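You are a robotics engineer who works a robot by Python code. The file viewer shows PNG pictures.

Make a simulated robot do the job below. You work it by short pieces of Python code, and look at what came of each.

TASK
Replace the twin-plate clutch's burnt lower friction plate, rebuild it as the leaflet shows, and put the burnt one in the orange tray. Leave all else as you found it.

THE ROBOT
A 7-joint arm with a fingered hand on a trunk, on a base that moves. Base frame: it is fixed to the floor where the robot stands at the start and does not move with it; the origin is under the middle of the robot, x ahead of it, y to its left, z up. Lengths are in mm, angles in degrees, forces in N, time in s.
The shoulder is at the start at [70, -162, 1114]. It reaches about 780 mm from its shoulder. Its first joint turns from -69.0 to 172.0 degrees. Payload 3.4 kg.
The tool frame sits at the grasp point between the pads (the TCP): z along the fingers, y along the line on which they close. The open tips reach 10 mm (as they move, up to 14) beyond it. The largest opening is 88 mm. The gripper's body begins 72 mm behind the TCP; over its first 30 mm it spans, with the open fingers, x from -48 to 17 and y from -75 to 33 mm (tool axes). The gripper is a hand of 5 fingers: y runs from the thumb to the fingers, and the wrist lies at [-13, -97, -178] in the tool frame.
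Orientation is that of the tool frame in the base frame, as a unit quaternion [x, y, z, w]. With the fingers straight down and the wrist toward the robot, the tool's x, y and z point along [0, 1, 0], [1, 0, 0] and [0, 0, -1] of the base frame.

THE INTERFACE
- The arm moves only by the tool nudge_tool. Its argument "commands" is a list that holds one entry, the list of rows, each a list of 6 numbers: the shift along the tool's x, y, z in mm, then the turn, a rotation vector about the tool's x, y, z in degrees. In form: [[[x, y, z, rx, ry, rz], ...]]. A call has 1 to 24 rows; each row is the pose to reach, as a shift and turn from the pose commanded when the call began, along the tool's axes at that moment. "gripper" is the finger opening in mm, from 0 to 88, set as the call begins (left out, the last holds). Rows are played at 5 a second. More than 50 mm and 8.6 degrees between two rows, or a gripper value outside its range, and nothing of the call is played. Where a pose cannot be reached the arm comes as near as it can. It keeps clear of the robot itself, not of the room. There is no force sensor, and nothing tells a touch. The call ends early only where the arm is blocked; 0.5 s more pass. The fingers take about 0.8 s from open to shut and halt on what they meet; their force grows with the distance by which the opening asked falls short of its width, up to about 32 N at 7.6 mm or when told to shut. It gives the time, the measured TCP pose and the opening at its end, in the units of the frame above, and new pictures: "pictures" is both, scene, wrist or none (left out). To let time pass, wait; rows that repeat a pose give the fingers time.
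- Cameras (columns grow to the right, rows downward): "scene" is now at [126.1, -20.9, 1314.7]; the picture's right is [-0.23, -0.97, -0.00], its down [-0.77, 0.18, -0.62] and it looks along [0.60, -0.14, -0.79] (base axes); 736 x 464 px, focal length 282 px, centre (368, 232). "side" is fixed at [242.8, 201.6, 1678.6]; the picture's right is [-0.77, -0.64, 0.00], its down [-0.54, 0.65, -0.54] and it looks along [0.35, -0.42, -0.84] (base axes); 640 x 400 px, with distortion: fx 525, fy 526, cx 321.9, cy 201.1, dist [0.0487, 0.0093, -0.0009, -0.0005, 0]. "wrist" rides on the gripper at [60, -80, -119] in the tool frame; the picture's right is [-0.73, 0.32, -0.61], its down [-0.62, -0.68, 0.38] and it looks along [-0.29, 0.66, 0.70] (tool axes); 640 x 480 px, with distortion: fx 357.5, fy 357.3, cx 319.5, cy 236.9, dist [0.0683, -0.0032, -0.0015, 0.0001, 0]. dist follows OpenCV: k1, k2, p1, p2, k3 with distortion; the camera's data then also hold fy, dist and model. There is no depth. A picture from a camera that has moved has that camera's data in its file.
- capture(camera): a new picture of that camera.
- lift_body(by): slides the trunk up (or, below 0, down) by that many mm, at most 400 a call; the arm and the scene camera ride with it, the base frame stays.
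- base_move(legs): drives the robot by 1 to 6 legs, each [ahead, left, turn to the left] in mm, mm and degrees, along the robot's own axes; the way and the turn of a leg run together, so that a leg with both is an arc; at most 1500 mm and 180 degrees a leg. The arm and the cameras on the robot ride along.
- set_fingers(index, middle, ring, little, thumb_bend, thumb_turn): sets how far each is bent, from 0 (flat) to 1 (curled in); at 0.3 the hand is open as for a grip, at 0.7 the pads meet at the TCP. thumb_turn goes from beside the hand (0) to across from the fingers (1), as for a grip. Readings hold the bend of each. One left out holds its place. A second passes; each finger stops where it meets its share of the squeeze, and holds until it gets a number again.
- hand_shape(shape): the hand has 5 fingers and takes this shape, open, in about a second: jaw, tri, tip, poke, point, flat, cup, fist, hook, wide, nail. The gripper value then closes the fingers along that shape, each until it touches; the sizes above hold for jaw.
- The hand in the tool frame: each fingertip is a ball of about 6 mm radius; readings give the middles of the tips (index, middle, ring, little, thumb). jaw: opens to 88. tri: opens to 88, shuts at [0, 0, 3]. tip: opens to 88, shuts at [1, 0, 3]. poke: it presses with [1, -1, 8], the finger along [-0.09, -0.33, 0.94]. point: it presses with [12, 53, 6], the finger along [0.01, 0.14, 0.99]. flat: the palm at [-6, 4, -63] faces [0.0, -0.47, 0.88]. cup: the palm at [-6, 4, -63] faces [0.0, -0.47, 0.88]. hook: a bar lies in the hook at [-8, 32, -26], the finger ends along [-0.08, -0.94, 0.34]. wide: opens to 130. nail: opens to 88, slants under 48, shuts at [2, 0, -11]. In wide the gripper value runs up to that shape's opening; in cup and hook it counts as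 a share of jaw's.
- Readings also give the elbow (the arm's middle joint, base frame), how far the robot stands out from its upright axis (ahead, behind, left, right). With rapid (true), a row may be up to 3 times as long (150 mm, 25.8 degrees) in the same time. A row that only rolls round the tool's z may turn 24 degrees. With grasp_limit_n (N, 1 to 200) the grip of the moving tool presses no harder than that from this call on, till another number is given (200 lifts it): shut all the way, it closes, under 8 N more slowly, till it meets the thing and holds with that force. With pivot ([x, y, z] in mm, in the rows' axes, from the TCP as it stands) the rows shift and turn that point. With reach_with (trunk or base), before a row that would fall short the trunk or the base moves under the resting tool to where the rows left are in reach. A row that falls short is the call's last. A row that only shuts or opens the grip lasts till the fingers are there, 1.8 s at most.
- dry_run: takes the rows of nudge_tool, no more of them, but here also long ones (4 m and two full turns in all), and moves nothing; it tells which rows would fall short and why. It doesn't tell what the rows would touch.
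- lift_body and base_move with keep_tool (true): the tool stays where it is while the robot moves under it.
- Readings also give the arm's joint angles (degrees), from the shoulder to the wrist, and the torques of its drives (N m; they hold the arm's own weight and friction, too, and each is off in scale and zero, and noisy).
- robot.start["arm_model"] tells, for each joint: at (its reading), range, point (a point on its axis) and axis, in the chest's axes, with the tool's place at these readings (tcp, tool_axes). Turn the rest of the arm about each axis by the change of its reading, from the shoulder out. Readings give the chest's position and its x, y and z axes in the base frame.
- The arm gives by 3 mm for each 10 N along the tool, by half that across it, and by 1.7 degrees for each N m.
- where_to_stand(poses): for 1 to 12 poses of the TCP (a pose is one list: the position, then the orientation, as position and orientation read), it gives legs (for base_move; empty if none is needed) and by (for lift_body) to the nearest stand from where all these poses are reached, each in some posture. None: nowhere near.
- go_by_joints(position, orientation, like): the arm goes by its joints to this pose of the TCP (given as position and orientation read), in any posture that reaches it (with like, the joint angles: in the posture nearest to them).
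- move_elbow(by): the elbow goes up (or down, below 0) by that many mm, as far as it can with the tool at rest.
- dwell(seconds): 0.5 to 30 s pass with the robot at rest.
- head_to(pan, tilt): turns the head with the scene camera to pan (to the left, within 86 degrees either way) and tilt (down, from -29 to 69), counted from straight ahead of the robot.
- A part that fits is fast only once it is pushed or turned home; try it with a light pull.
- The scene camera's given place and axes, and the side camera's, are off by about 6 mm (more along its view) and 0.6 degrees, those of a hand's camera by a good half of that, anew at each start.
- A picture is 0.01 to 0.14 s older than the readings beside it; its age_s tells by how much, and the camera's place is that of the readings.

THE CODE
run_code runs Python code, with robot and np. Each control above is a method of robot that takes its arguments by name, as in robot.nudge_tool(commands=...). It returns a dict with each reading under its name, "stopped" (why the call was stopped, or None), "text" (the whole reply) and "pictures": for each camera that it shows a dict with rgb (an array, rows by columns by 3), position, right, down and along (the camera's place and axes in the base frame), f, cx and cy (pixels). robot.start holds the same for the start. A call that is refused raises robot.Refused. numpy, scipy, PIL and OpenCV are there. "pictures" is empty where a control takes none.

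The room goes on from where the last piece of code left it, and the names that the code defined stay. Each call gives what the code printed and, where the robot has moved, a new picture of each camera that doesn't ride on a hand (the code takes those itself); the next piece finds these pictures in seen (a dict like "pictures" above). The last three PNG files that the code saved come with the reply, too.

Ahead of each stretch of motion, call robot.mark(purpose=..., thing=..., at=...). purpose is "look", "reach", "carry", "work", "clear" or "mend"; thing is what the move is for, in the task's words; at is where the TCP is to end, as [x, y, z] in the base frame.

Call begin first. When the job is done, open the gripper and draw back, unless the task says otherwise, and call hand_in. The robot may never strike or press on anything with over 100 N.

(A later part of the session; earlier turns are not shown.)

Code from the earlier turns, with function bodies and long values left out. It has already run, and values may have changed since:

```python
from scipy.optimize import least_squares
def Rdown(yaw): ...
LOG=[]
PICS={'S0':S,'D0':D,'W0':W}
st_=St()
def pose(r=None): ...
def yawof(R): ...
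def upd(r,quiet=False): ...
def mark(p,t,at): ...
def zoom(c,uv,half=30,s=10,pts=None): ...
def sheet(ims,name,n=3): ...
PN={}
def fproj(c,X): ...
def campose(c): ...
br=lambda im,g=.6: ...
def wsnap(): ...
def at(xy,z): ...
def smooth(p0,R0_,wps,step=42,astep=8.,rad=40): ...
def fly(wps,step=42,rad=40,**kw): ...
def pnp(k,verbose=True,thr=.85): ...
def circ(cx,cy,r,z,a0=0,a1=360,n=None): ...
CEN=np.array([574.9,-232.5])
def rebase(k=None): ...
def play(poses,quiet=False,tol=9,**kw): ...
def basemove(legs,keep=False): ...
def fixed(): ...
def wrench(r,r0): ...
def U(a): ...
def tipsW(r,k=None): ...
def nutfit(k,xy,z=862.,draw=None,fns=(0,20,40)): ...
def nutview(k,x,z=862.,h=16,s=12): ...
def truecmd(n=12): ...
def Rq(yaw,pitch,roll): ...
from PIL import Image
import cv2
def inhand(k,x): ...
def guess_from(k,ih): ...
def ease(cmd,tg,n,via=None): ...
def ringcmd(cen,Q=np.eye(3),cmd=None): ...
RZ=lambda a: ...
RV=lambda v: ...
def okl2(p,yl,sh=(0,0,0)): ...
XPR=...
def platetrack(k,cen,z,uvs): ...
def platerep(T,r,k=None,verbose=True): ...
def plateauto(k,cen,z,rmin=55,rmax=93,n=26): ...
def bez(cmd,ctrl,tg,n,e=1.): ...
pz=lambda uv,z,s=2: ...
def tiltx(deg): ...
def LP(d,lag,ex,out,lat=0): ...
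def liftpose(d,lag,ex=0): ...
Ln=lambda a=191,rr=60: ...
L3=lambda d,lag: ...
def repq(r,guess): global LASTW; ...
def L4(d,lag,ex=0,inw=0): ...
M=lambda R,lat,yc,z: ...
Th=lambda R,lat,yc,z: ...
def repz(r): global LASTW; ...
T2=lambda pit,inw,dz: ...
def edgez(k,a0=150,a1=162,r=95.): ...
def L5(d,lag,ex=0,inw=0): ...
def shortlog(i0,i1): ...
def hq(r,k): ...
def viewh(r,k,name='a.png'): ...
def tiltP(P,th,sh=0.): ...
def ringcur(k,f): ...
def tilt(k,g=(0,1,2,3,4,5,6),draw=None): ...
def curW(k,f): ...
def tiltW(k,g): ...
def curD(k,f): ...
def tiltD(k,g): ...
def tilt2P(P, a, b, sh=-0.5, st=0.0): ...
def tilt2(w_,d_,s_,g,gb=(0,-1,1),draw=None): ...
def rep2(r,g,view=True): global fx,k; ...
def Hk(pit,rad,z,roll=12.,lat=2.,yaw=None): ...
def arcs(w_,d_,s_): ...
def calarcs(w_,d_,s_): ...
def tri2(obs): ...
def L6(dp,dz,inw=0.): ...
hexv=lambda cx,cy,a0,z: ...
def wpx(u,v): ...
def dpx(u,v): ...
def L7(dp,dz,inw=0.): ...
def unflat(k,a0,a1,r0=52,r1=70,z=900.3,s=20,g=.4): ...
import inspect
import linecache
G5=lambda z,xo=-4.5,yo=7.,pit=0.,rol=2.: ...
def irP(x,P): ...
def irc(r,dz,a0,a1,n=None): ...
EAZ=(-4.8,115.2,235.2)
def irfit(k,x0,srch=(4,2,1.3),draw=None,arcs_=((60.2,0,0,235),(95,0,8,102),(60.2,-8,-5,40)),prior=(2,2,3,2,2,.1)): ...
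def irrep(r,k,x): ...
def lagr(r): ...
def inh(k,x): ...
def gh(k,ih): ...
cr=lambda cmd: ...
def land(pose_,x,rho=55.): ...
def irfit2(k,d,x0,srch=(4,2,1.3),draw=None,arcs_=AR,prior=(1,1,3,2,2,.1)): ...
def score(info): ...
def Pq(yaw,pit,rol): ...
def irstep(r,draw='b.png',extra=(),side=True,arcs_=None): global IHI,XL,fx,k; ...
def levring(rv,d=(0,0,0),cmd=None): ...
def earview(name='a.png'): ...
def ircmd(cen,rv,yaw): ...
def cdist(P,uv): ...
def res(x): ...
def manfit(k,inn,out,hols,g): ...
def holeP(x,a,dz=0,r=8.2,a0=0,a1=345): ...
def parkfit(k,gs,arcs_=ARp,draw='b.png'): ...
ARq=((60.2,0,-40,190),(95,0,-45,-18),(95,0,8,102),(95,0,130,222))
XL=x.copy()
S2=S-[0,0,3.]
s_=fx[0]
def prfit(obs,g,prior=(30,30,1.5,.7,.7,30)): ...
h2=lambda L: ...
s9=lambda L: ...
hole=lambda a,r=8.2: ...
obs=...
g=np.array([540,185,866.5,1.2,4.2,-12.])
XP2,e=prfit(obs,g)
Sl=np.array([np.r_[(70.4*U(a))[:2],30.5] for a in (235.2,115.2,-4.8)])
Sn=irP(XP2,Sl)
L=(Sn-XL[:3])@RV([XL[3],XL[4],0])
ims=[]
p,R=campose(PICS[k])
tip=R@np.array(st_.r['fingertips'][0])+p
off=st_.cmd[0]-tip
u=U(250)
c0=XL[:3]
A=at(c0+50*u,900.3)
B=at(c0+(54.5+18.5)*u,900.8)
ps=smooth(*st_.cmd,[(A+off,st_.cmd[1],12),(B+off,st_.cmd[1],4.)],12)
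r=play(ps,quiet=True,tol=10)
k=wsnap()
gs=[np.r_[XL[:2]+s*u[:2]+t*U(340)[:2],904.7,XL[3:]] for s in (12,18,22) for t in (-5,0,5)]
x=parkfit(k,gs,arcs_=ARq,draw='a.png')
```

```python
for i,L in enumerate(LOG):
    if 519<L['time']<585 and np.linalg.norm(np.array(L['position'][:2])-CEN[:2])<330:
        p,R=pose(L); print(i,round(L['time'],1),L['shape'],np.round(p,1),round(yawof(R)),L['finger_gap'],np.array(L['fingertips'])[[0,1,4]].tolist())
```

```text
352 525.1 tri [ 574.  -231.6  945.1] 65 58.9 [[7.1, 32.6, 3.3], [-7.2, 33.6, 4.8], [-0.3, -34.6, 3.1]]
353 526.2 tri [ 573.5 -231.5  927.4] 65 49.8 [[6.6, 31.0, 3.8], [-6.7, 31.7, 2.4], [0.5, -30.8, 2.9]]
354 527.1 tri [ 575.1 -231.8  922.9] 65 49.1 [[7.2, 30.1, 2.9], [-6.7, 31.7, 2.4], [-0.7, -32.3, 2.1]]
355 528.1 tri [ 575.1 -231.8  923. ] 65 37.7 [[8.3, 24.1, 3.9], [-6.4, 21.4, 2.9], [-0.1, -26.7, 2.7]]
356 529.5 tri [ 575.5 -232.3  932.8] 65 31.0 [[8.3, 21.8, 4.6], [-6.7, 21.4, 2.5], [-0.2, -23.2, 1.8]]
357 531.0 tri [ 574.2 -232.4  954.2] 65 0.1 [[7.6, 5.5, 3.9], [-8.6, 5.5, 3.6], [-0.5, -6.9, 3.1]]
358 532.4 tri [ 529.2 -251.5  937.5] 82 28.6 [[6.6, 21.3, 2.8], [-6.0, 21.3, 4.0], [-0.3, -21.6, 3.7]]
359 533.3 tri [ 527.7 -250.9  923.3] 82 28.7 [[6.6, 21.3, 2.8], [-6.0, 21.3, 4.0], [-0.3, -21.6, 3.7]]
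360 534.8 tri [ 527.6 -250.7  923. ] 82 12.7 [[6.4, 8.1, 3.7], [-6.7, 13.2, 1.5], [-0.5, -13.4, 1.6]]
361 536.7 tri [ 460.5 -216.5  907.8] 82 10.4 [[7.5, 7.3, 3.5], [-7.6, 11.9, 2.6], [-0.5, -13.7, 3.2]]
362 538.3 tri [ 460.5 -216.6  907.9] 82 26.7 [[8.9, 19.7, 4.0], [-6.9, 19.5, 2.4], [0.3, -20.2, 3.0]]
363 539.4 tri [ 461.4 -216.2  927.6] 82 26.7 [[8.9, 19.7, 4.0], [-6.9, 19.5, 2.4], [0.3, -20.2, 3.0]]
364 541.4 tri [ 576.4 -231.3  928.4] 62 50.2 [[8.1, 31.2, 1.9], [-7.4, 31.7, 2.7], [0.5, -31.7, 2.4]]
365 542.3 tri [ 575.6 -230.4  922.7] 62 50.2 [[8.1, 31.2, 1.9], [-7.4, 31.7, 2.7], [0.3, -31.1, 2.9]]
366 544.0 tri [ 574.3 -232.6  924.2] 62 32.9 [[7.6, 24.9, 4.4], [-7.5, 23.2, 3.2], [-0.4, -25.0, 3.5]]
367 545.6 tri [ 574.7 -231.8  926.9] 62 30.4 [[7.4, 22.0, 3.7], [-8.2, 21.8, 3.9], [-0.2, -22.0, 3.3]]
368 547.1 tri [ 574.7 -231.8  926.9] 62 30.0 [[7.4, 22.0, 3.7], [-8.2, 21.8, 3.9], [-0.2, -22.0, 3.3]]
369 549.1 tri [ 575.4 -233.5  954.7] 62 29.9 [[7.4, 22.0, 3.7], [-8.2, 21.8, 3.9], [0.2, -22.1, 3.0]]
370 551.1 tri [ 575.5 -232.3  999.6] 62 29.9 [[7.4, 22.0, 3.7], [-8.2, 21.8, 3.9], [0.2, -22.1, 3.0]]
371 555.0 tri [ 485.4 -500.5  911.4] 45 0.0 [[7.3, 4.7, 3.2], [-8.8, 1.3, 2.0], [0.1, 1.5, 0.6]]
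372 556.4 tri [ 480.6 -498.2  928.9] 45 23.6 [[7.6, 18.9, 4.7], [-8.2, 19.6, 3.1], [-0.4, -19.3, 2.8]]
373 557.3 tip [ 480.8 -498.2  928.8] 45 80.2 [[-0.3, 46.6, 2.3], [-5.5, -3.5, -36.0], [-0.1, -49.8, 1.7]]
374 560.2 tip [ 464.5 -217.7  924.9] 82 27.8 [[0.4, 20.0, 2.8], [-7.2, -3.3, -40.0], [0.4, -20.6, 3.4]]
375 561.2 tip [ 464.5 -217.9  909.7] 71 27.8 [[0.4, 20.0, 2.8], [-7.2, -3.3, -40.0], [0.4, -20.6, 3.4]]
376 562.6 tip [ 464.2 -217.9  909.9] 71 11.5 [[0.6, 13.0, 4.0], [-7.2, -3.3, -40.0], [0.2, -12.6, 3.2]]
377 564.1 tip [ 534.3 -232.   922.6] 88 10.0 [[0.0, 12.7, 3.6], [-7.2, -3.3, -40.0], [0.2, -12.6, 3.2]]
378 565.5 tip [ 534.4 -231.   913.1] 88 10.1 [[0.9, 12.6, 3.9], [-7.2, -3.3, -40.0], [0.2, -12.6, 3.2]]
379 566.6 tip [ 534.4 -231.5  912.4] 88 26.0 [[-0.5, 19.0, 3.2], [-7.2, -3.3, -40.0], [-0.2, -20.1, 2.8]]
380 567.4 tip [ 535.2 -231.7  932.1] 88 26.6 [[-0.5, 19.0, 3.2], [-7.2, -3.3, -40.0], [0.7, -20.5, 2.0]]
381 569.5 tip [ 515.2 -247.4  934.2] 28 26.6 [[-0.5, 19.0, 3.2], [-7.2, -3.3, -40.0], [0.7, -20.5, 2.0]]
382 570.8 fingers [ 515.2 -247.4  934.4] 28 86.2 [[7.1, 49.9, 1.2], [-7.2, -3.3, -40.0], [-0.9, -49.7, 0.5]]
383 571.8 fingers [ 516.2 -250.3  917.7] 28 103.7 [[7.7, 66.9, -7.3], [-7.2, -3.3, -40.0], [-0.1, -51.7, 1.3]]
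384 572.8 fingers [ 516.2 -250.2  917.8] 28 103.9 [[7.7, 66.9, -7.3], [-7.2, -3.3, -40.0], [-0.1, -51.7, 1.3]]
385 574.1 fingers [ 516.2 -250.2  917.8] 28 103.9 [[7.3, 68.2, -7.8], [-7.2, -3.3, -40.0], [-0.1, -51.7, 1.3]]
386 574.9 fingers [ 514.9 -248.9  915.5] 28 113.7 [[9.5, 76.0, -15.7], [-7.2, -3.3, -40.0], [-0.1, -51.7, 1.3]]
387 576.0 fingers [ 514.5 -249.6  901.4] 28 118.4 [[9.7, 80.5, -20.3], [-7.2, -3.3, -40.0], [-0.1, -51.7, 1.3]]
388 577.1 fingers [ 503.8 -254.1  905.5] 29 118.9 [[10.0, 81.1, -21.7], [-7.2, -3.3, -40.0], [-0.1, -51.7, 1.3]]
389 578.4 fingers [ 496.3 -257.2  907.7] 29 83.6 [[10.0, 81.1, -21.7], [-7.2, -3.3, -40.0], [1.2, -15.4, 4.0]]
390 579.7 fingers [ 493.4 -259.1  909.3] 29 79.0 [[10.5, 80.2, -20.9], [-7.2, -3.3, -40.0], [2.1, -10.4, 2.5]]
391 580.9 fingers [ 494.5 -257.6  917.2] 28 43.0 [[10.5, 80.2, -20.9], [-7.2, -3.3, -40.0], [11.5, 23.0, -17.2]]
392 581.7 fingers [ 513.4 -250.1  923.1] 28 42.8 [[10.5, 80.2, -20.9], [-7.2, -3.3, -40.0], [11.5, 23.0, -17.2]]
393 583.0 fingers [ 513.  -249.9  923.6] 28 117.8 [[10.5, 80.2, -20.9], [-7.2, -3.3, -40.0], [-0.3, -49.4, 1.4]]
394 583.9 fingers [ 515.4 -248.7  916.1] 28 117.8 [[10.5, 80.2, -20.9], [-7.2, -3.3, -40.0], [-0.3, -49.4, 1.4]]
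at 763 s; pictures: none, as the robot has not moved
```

```python
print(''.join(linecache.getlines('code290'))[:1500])
for i,L in enumerate(LOG):
    if L['shape']=='nail': p,R=pose(L); print(i,round(L['time'],1),np.round(p,1),round(yawof(R)),np.round(R[:2,2]*57.3),L['finger_gap'],np.array(L['fingertips'])[[0,1,4]].tolist())
# floor contacts seen so far, by pnp
for kk in ['W%d'%i for i in range(254,268)]:
    c=PICS[kk]; p,R=campose(c); print(kk,'pnp' if kk in PN else '   ',np.round(p,1),'read',c['tp'],'cmd',np.round(c['cmd'][0],1),c['tips'][[0,1,4]].tolist())
for kk in ('W367','W368'):
    x_,sc=nutfit(kk,(597,-185),911.3); print(kk,x_,sc)
```

```text
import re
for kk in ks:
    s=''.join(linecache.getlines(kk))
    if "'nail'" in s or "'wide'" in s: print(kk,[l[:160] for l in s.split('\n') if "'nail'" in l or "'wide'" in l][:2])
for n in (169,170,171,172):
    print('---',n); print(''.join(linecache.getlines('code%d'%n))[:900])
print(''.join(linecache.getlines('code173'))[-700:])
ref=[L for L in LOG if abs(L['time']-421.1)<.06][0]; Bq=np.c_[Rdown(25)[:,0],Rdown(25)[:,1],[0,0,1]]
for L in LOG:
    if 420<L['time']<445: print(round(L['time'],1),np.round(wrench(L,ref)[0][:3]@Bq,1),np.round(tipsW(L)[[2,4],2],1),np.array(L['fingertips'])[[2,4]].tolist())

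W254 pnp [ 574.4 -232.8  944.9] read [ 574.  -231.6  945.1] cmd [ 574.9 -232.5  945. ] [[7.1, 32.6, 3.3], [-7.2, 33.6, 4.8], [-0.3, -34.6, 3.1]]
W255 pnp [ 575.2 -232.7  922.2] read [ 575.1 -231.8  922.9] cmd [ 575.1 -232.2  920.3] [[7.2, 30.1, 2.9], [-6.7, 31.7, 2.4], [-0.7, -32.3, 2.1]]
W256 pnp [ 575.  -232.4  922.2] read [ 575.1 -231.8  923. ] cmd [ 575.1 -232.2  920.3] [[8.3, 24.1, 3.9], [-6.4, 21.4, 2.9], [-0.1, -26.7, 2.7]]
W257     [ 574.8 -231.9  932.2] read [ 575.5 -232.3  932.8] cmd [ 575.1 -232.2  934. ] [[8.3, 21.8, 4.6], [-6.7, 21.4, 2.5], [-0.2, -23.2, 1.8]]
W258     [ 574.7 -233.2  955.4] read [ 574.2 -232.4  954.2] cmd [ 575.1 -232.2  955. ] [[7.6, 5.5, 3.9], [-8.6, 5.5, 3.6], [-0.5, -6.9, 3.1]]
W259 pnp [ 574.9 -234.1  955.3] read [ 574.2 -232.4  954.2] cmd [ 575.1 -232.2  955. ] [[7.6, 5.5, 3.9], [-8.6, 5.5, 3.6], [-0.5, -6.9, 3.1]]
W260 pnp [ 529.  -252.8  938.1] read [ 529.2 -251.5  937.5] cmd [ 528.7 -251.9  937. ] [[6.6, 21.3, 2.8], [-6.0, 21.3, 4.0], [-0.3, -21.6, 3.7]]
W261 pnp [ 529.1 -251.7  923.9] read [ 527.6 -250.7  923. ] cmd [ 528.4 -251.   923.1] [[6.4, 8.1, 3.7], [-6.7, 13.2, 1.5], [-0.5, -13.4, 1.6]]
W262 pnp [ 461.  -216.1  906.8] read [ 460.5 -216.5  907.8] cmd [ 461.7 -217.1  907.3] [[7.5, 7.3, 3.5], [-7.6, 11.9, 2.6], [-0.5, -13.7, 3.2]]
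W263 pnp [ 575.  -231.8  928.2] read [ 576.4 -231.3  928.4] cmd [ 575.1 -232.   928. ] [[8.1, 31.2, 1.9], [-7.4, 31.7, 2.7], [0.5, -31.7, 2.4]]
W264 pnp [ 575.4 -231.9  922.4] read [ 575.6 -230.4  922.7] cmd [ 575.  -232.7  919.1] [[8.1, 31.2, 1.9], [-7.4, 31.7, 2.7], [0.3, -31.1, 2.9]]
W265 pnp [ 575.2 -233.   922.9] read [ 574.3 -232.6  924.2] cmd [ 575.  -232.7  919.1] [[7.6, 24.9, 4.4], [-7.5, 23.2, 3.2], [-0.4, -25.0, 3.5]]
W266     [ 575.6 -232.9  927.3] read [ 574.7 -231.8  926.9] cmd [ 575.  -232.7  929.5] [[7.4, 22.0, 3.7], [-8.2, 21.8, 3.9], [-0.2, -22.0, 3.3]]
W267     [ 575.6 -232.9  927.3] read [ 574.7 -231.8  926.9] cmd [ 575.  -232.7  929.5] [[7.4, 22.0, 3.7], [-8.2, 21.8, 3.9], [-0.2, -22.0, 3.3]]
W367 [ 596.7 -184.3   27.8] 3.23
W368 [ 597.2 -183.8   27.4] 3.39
at 763 s; pictures: none, as the robot has not moved
```

```python
sheet([nutview(kk,nutfit(kk,(597,-185),911.3)[0],911.3,h=16,s=16) for kk in ('W367','W368','W378')],'a.png',3)
yl=list(range(-60,136,15)); print(yl)
for sh in [(50,-60,0),(50,-30,0),(55,-45,-40)]:
    print(sh)
    for nm,p in [('cen',(575,-232,910)),('cen hi',(575,-232,1005)),('new',(638,16,864)),('tray',(720,-565,865)),('tray hi',(715,-555,915)),('park',(540,180,900)),('upper',(513,-446,884)),('nutspot',(490,-35,860))]:
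        print('  %-8s'%nm,okl2(p,yl,sh))
```

```text
[-60, -45, -30, -15, 0, 15, 30, 45, 60, 75, 90, 105, 120, 135]
(50, -60, 0)
  cen      ..............
  cen hi   ..............
  new      .............X
  tray     ....XXXXXXXXXX
  tray hi  ......XXXXXXXX
  park     XXXXX........X
  upper    ..............
  nutspot  p.............
(50, -30, 0)
  cen      ..............
  cen hi   ..............
  new      .............X
  tray     X..XXXXXXXXXXX
  tray hi  .....XXXXXXXXX
  park     XXXX..........
  upper    ..............
  nutspot  p.............
(55, -45, -40)
  cen      ..............
  cen hi   ..............
  new      ..............
  tray     .....XXXXXXXXX
  tray hi  ......XXXXXXXX
  park     XXXX..........
  upper    .............p
  nutspot  p.............
at 763 s; pictures: scene, side, a.png
```

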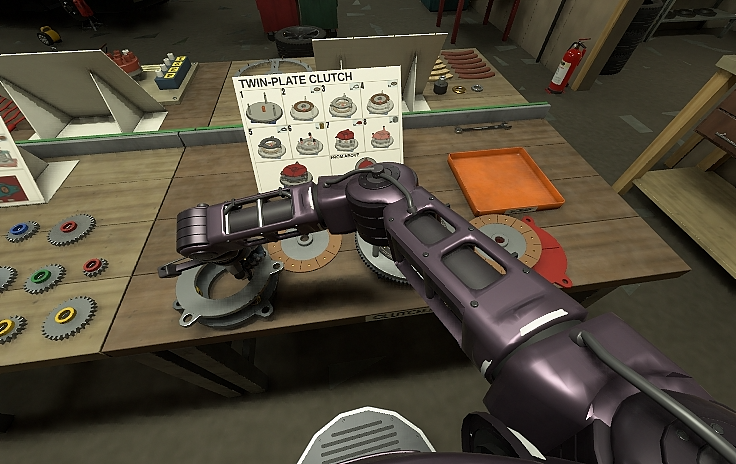

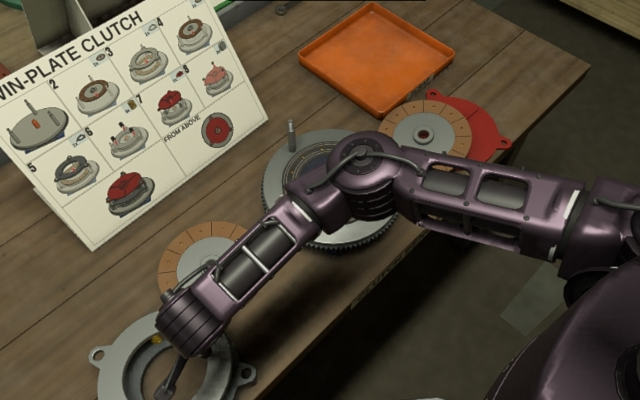

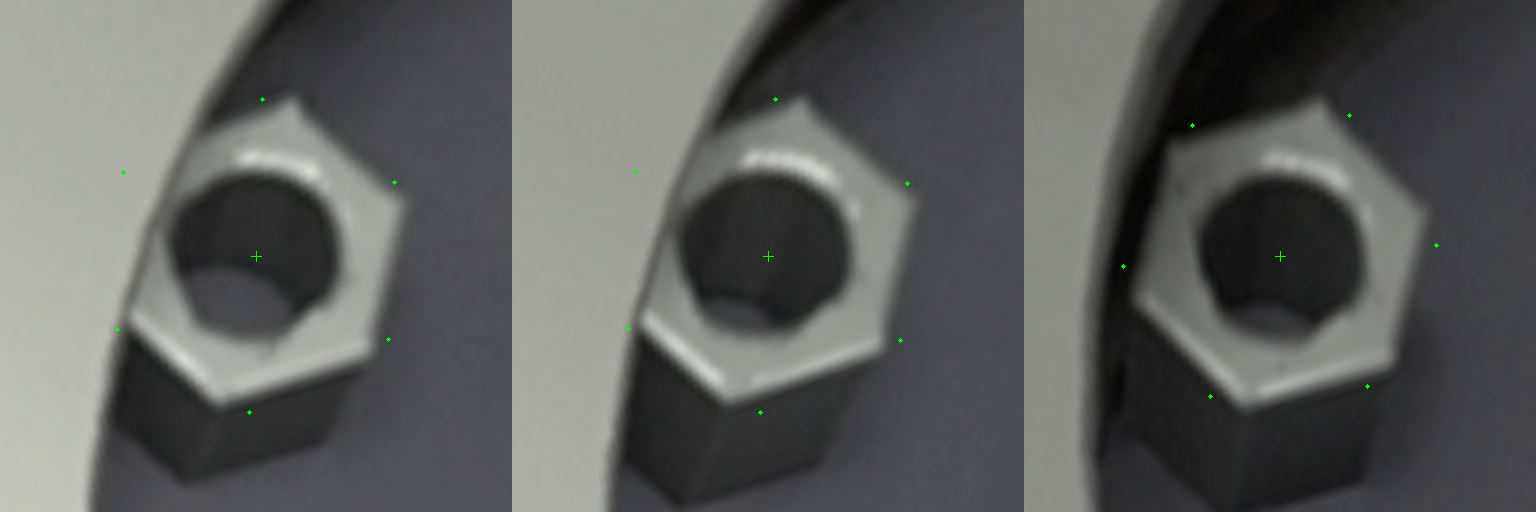

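```python
p0,R0=st_.cmd; R17=Rdown(17.5)
mark('clear','intermediate ring',[535,105,985])
r=fly([(p0+[2,6,3],R0,7),(p0+[3,8,35],R0),(np.array([535,100,985.]),R17)],step=35,rad=20,quiet=True)
mark('reach','nut',[597,-184.3,905])
r=basemove([[50,-60,0]])
r=upd(robot.hand_shape(shape='nail'),True); print(r['fingertips'],r['finger_gap'])
NA=np.array([597.,-184.3])
r=fly([(at(NA+[4,40],990),R17),(at(NA,960),R17),(at(NA,925),R17,14)],gripper=28,grasp_limit_n=5,step=45,rad=30,quiet=True); rb=r
k=wsnap(); pnp(k); print(r['fingertips'],r['finger_gap']); fx=fixed(); pnp(fx[1],False)
Image.fromarray(br(PICS[k]['rgb'],.8)).resize((1280,960),Image.LANCZOS).save('b.png')
```

```text
t=766.6 p [585.7  35.7 986.4] yaw 17.6 z-ax [-0.07  0.48] gap 0.0 q [95.8, 6.9, -108.9, 104.7, 51.6, -68.3, 93.5]  
   base [115.6 -80.   -0.1] err [-3.29 -6.73  1.4 ]
[[0.7, 48.1, 2.7], [-7.8, -2.9, -39.0], [-21.3, -5.7, -45.5], [-30.9, -7.2, -52.2], [-0.1, -47.1, 2.2]] 78.7
W396 n 35 med 0.16 sg [0.4  0.27 0.22] tcp [ 592.51 -191.46  923.16] -cmd [-4.49 -7.16 -1.84] rot [ 0.37  0.05 -0.08]
[[2.9, 20.4, -10.5], [-7.8, -2.9, -39.0], [-20.8, -6.3, -47.4], [-30.9, -7.2, -52.2], [0.0, -20.5, -11.9]] 27.9
at 770 s; pictures: scene, side, b.png
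```

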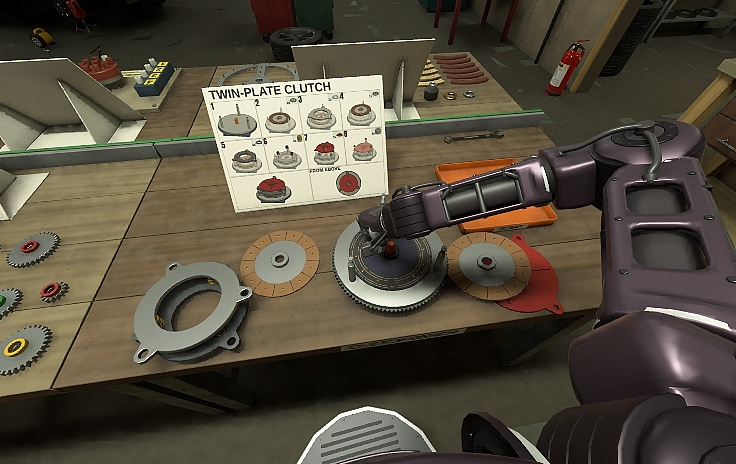

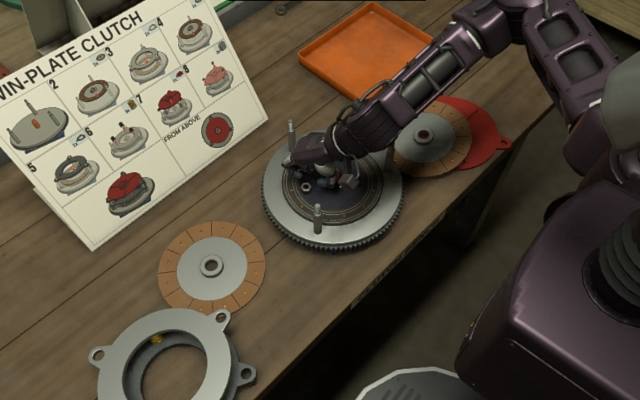

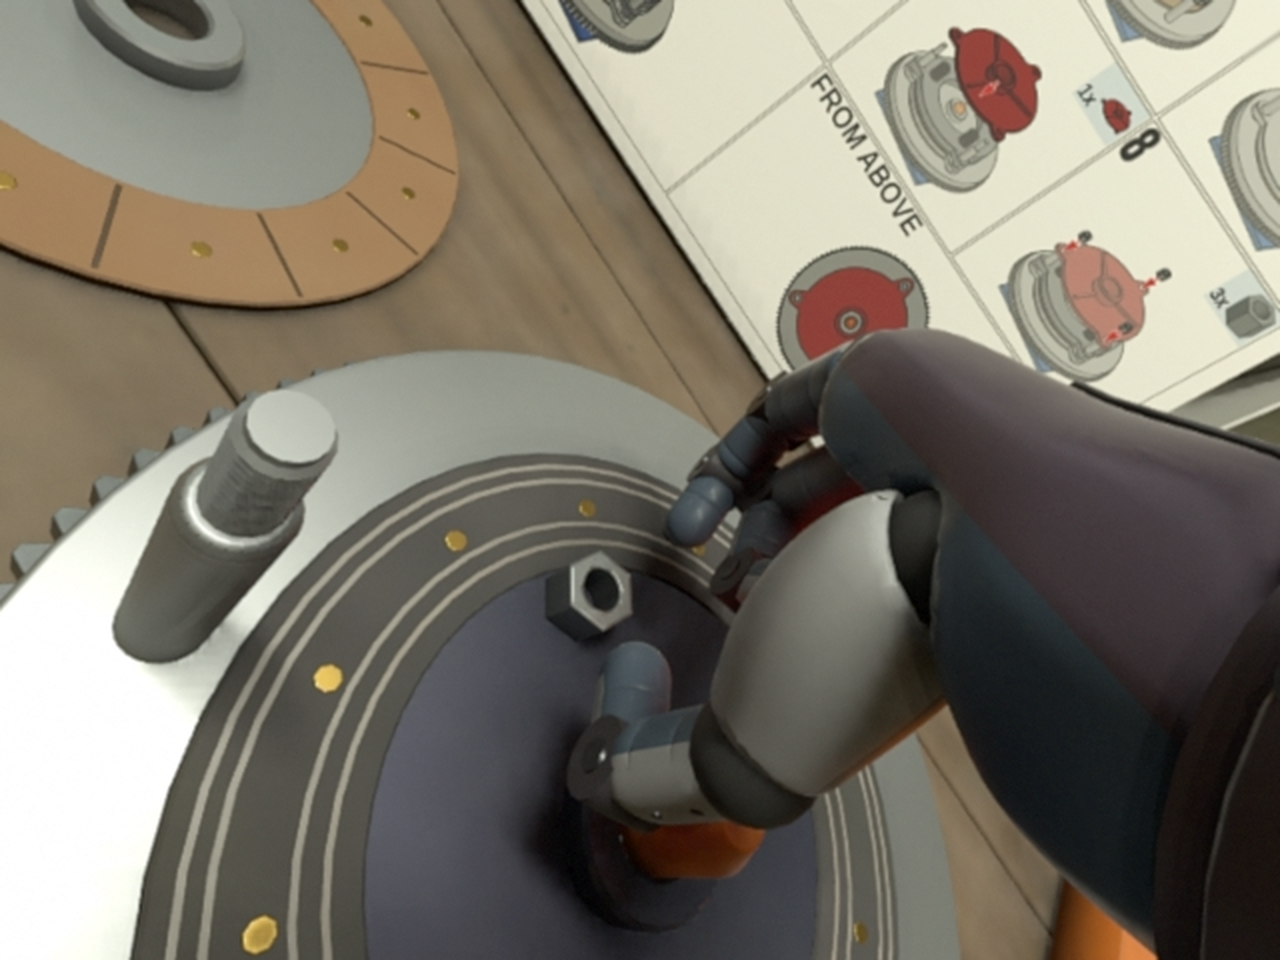

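```python
pa,Ra=campose(PICS[k]); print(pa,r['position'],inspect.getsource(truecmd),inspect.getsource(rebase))
ims=[]
for kk in ('W264','W265','W269'):
    c=PICS[kk]; p,R=campose(c); T=c['tips'][[0,1,4]]@R.T+p; ims.append(br(zoom(c,fproj(c,T).mean(0),100,4,pts=fproj(c,T)),.7))
c=PICS[k]; T=tipsW(r,k)[[0,1,4]]; ims.append(br(zoom(c,fproj(c,T).mean(0),100,4,pts=fproj(c,T)),.6))
sheet(ims,'a.png',2)
x,sc=nutfit(k,NA,911.3,fns=(10,17,25)); print(x,sc); sheet([nutview(k,x,911.3,s=16)],'c.png',1)
```

```text
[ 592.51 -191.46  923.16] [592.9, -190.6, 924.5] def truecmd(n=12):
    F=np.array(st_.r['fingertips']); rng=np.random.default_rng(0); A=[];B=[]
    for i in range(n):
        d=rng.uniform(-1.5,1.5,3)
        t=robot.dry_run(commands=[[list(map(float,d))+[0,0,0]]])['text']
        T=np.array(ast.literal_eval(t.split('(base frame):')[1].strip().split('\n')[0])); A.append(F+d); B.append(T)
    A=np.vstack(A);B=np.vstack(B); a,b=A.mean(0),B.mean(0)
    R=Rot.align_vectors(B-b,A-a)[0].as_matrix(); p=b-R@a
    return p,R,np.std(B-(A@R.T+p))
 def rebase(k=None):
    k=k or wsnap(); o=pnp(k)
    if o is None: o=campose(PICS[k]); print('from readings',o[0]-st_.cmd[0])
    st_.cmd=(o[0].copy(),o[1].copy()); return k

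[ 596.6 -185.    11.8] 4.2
at 770 s; pictures: a.png, c.png
```

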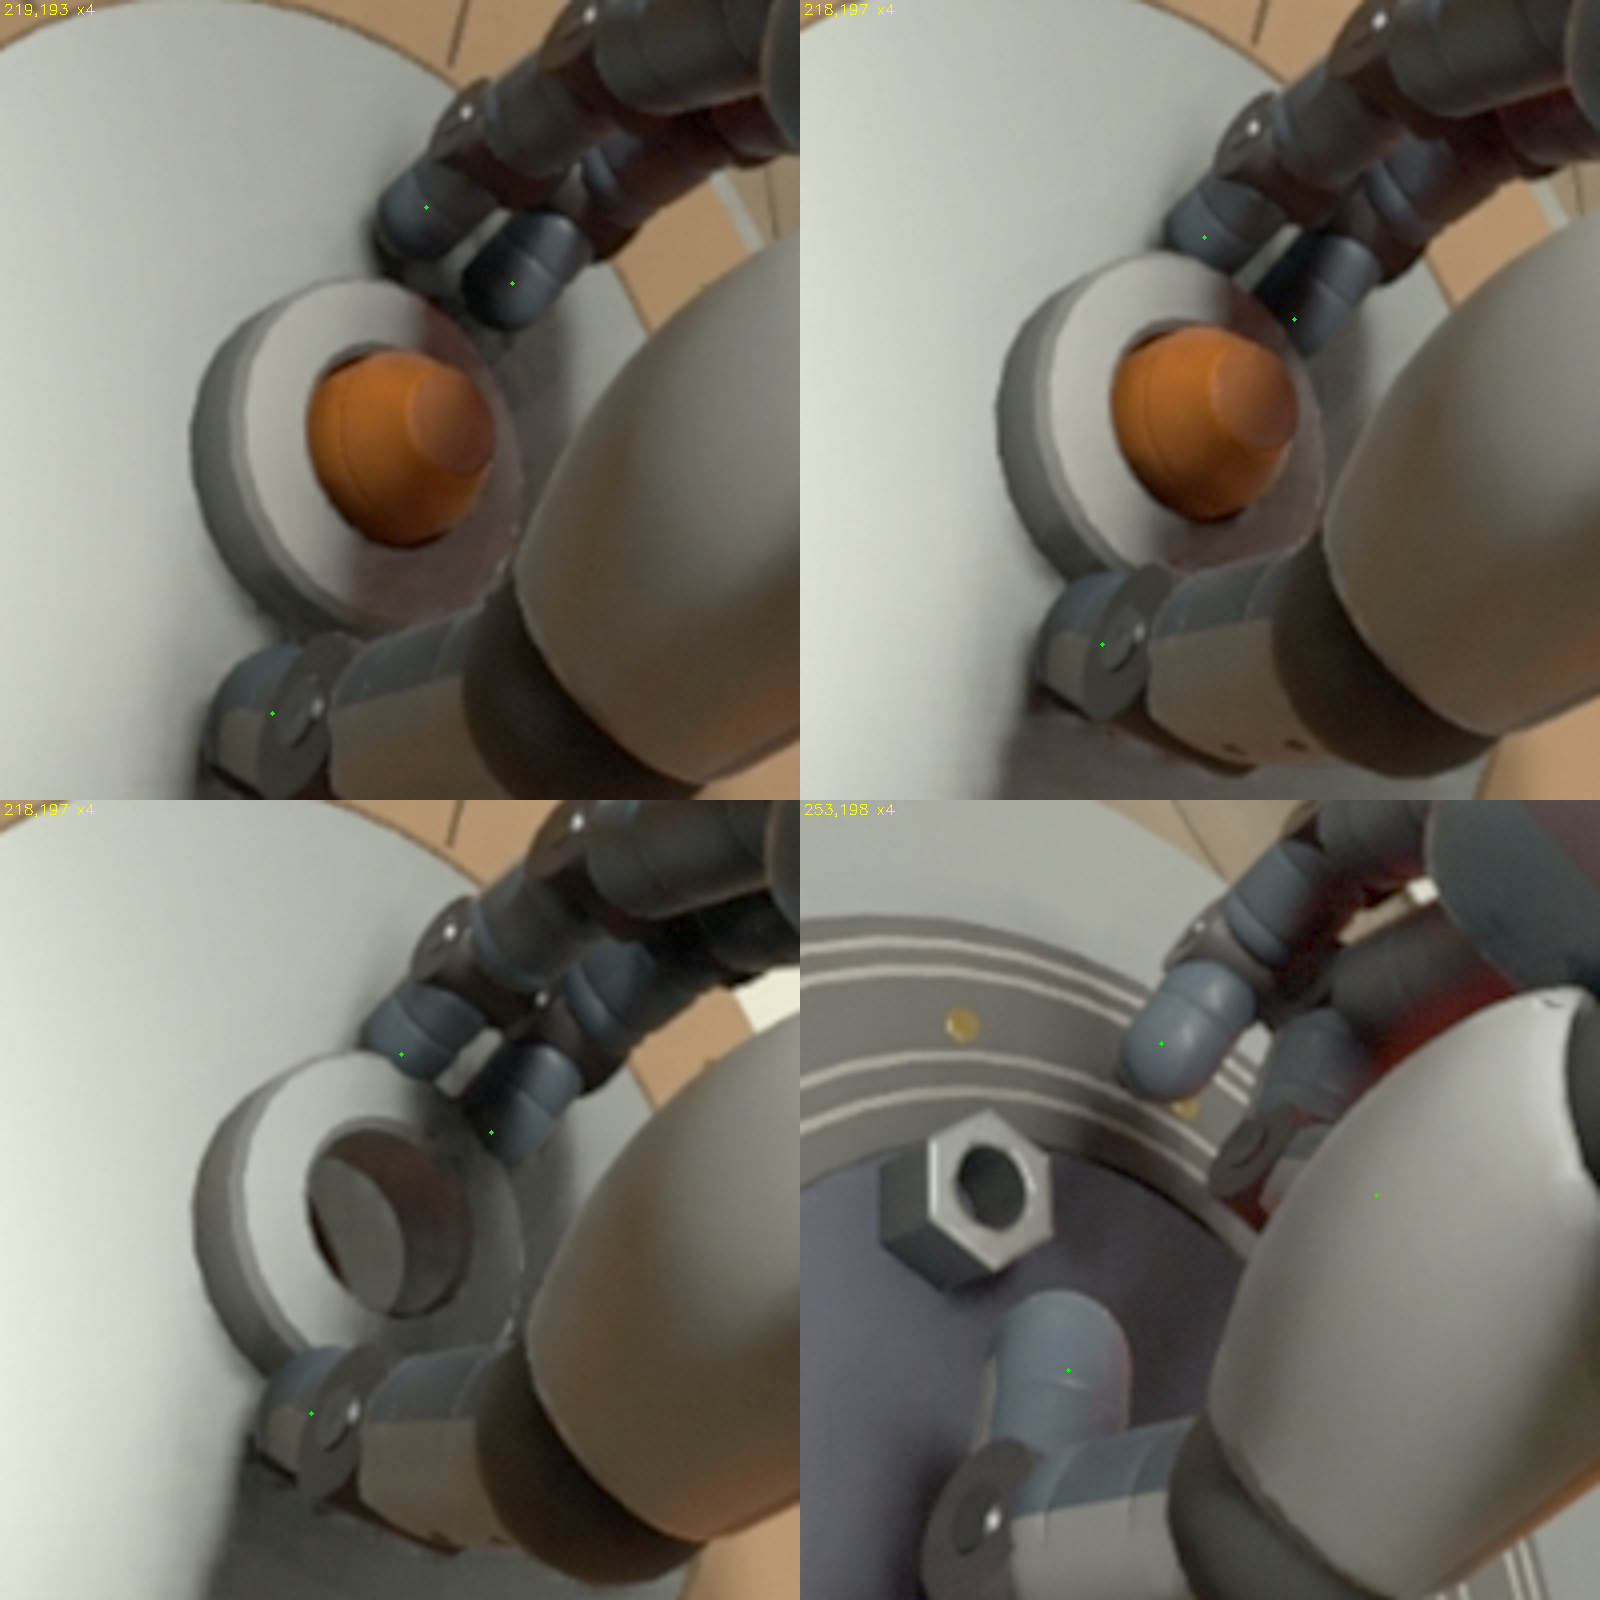

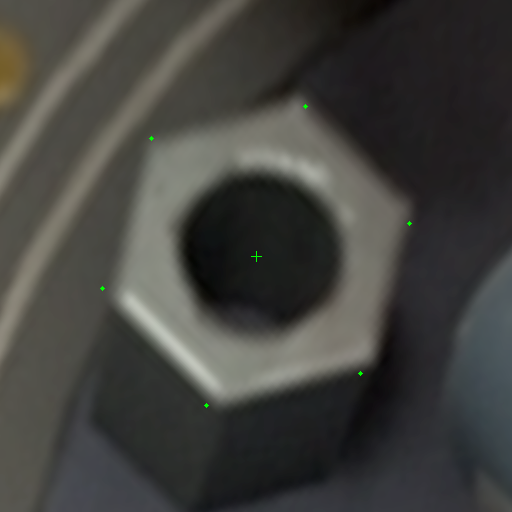

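```python
st_.cmd=(pa+[0,0,.4],st_.cmd[1]); NA=np.array([596.9,-185.3])
G=at(NA,896.3)-R17@np.array([1.5,0,0])
r=fly([(at(G,912),R17,12),(G,R17,6)],quiet=True); k=wsnap(); pnp(k); print(np.round(wrench(r,rb)[0][:3],1),tipsW(r,k)[[0,4]].tolist())
mark('work','nut',G)
r=play([st_.cmd]*2,gripper=0,grasp_limit_n=5,quiet=True); k1=wsnap(); pnp(k1); print(np.array(r['fingertips'])[[0,4]].tolist(),r['finger_gap'],np.round(wrench(r,rb)[0][:3],1))
ims=[]
for kk in (k,k1):
    c=PICS[kk]; p,R=campose(c); T=c['tips'][[0,4]]@R.T+p; ims.append(br(zoom(c,fproj(c,T).mean(0),100,4,pts=fproj(c,T)),.6))
sheet(ims,'a.png',2)
```

```text
W397 n 25 med 0.15 sg [0.39 0.27 0.21] tcp [ 596.75 -185.83  897.2 ] -cmd [-0.6   0.91  0.9 ] rot [ 0.42  0.04 -0.05]
[-1.5 -3.2  1.1] [[615.4, -177.0, 907.8], [577.2, -192.1, 909.1]]
W398 n 25 med 0.15 sg [0.39 0.27 0.21] tcp [ 596.59 -185.99  897.29] -cmd [-0.76  0.74  0.99] rot [ 0.41  0.03 -0.05]
[[2.2, 10.5, -10.8], [1.3, -15.4, -11.4]] 11.9 [-1.3 -2.3  1.8]
at 773 s; pictures: scene, side, a.png
```

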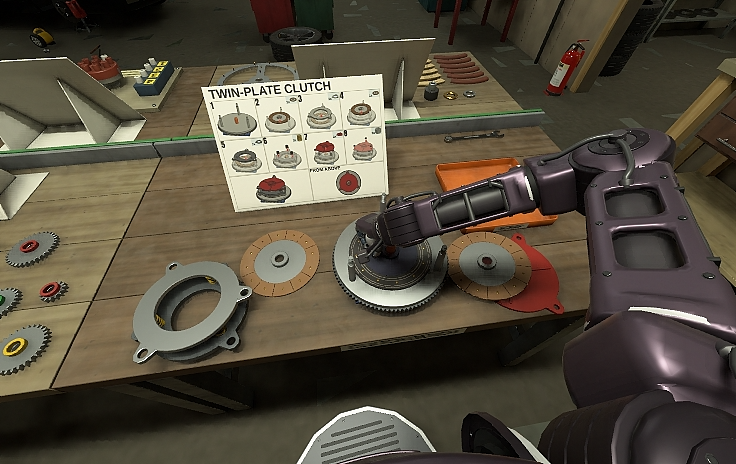

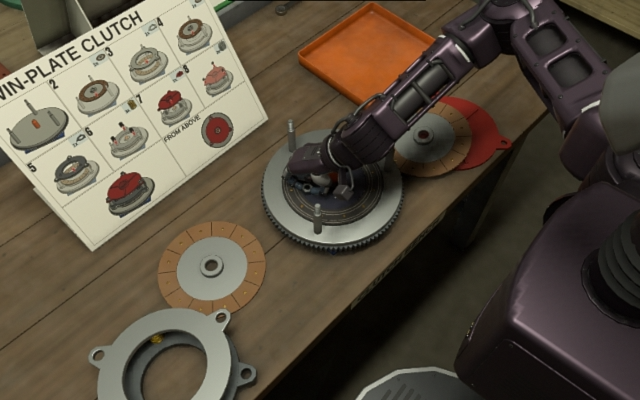

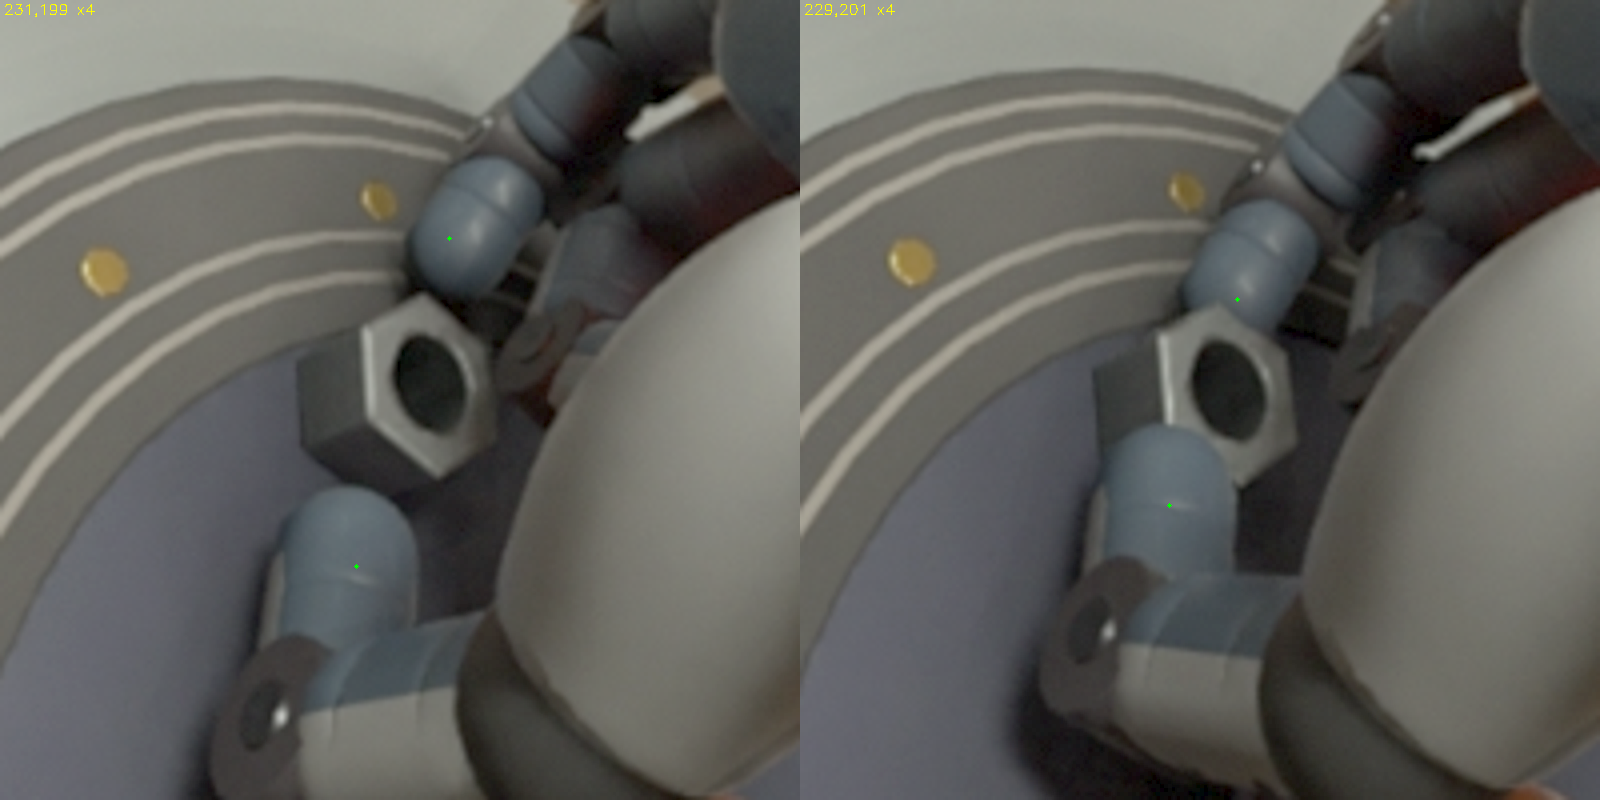

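```python
p0=st_.cmd[0].copy(); NS_=np.array([492.,-35.]); G2=at(NS_,847.4)-R17@np.array([1.7,-2.4,0])
mark('carry','nut',G2)
ps=smooth(*st_.cmd,[(p0+[0,0,16],R17,8),(p0+[0,15,72],R17),(np.array([575,-70,968.]),R17),(at(G2,900),R17),(at(G2,860),R17),(G2,R17,5)],36,rad=35)
print(len(ps)); r=play(ps,quiet=True); k=wsnap(); pnp(k); print(np.array(r['fingertips'])[[0,4]].tolist(),r['finger_gap'],lagr(r))
Image.fromarray(br(PICS[k]['rgb'],.8)).resize((1280,960),Image.LANCZOS).save('b.png')
```

```text
14
W399 n 20 med 0.18 sg [0.31 0.34 0.43] tcp [495.13 -34.25 849.26] -cmd [0.33 1.65 1.86] rot [ 0.31  0.1  -0.09]
[[2.2, 10.5, -10.8], [1.3, -15.4, -11.4]] 11.6 (array([-2. , -0.9, -2.7]), array([ 0.02,  0.32, -0.09]))
at 777 s; pictures: scene, side, b.png
```

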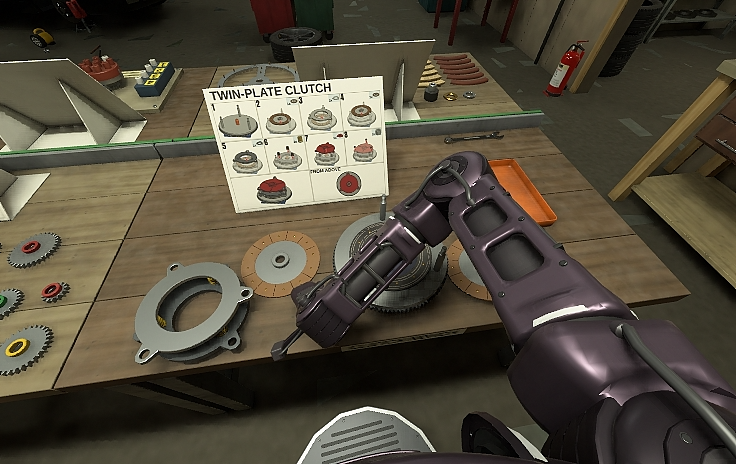

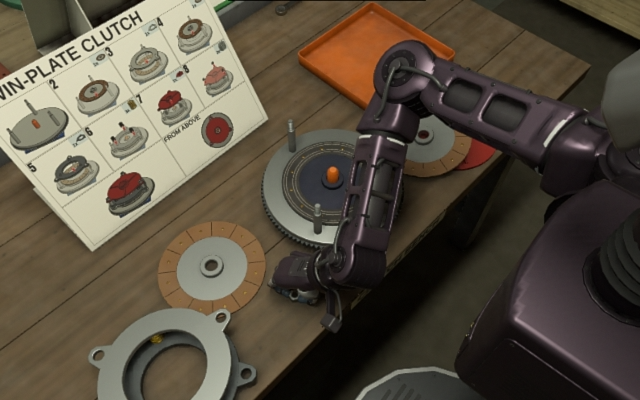

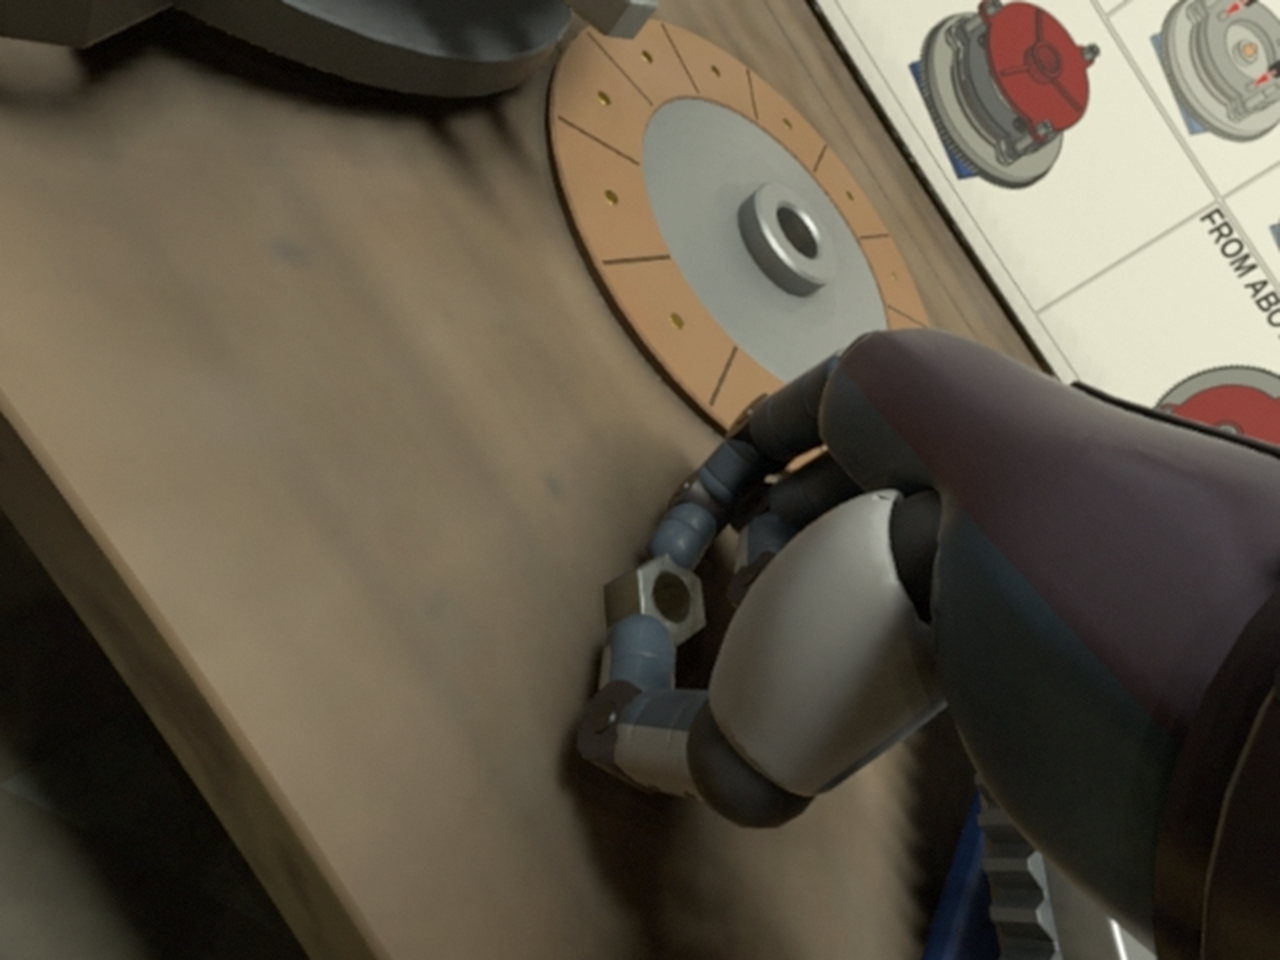

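```python
r=play([(st_.cmd[0]-[0,0,1.3],R17)],quiet=True)
p0=st_.cmd[0].copy(); mark('clear','nut',at(p0,965))
r=play([st_.cmd]*2+[(p0+[0,0,12],R17),(p0+[0,0,40],R17)],gripper=27,quiet=True)
k=wsnap(); pnp(k); print('nut A',nutfit(k,NS_+[0,1],862,fns=(10,17,25))); kNA=k
RH=Rq(-25,3,0)
mark('reach','burnt friction plate',at(CEN,910))
r=fly([(p0+[8,0,110],Rdown(10)),(np.array([560,-95,1000.]),Rdown(-5)),(at(CEN+[0,25],985),Rdown(-20)),(at(CEN,960),RH)],step=45,rad=35,quiet=True)
r=upd(robot.hand_shape(shape='tri'),True)
r=fly([(at(CEN,945),RH),(at(CEN,919),RH,9)],gripper=50,grasp_limit_n=11,step=15,quiet=True); rb=r
k=wsnap(); pnp(k); print(np.array(r['fingertips'])[[0,1,4]].tolist(),r['finger_gap']); print(tipsW(r,k)[[0,1,4]]-at(CEN,899.3))
Image.fromarray(br(PICS[k]['rgb'],.8)).resize((1280,960),Image.LANCZOS).save('b.png')
```

```text
W400 n 35 med 0.14 sg [0.35 0.31 0.39] tcp [494.89 -33.53 889.04] -cmd [0.09 2.37 2.94] rot [ 0.37  0.15 -0.13]
nut A (array([492.9, -33.6,  18.1]), 3.09)
W401 n 33 med 0.30 sg [0.4  0.4  0.59] tcp [ 577.05 -231.64  920.42] -cmd [2.15 0.86 1.42] rot [ 0.33  0.03 -0.21]
[[7.3, 29.4, 3.6], [-8.3, 31.1, 2.6], [-0.3, -27.9, 3.6]] 47.6
[[ 31.7  -4.9  15.9]
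 [ 26.6 -19.8  16.8]
 [-23.4  12.6  19.1]]
at 784 s; pictures: scene, side, b.png
```

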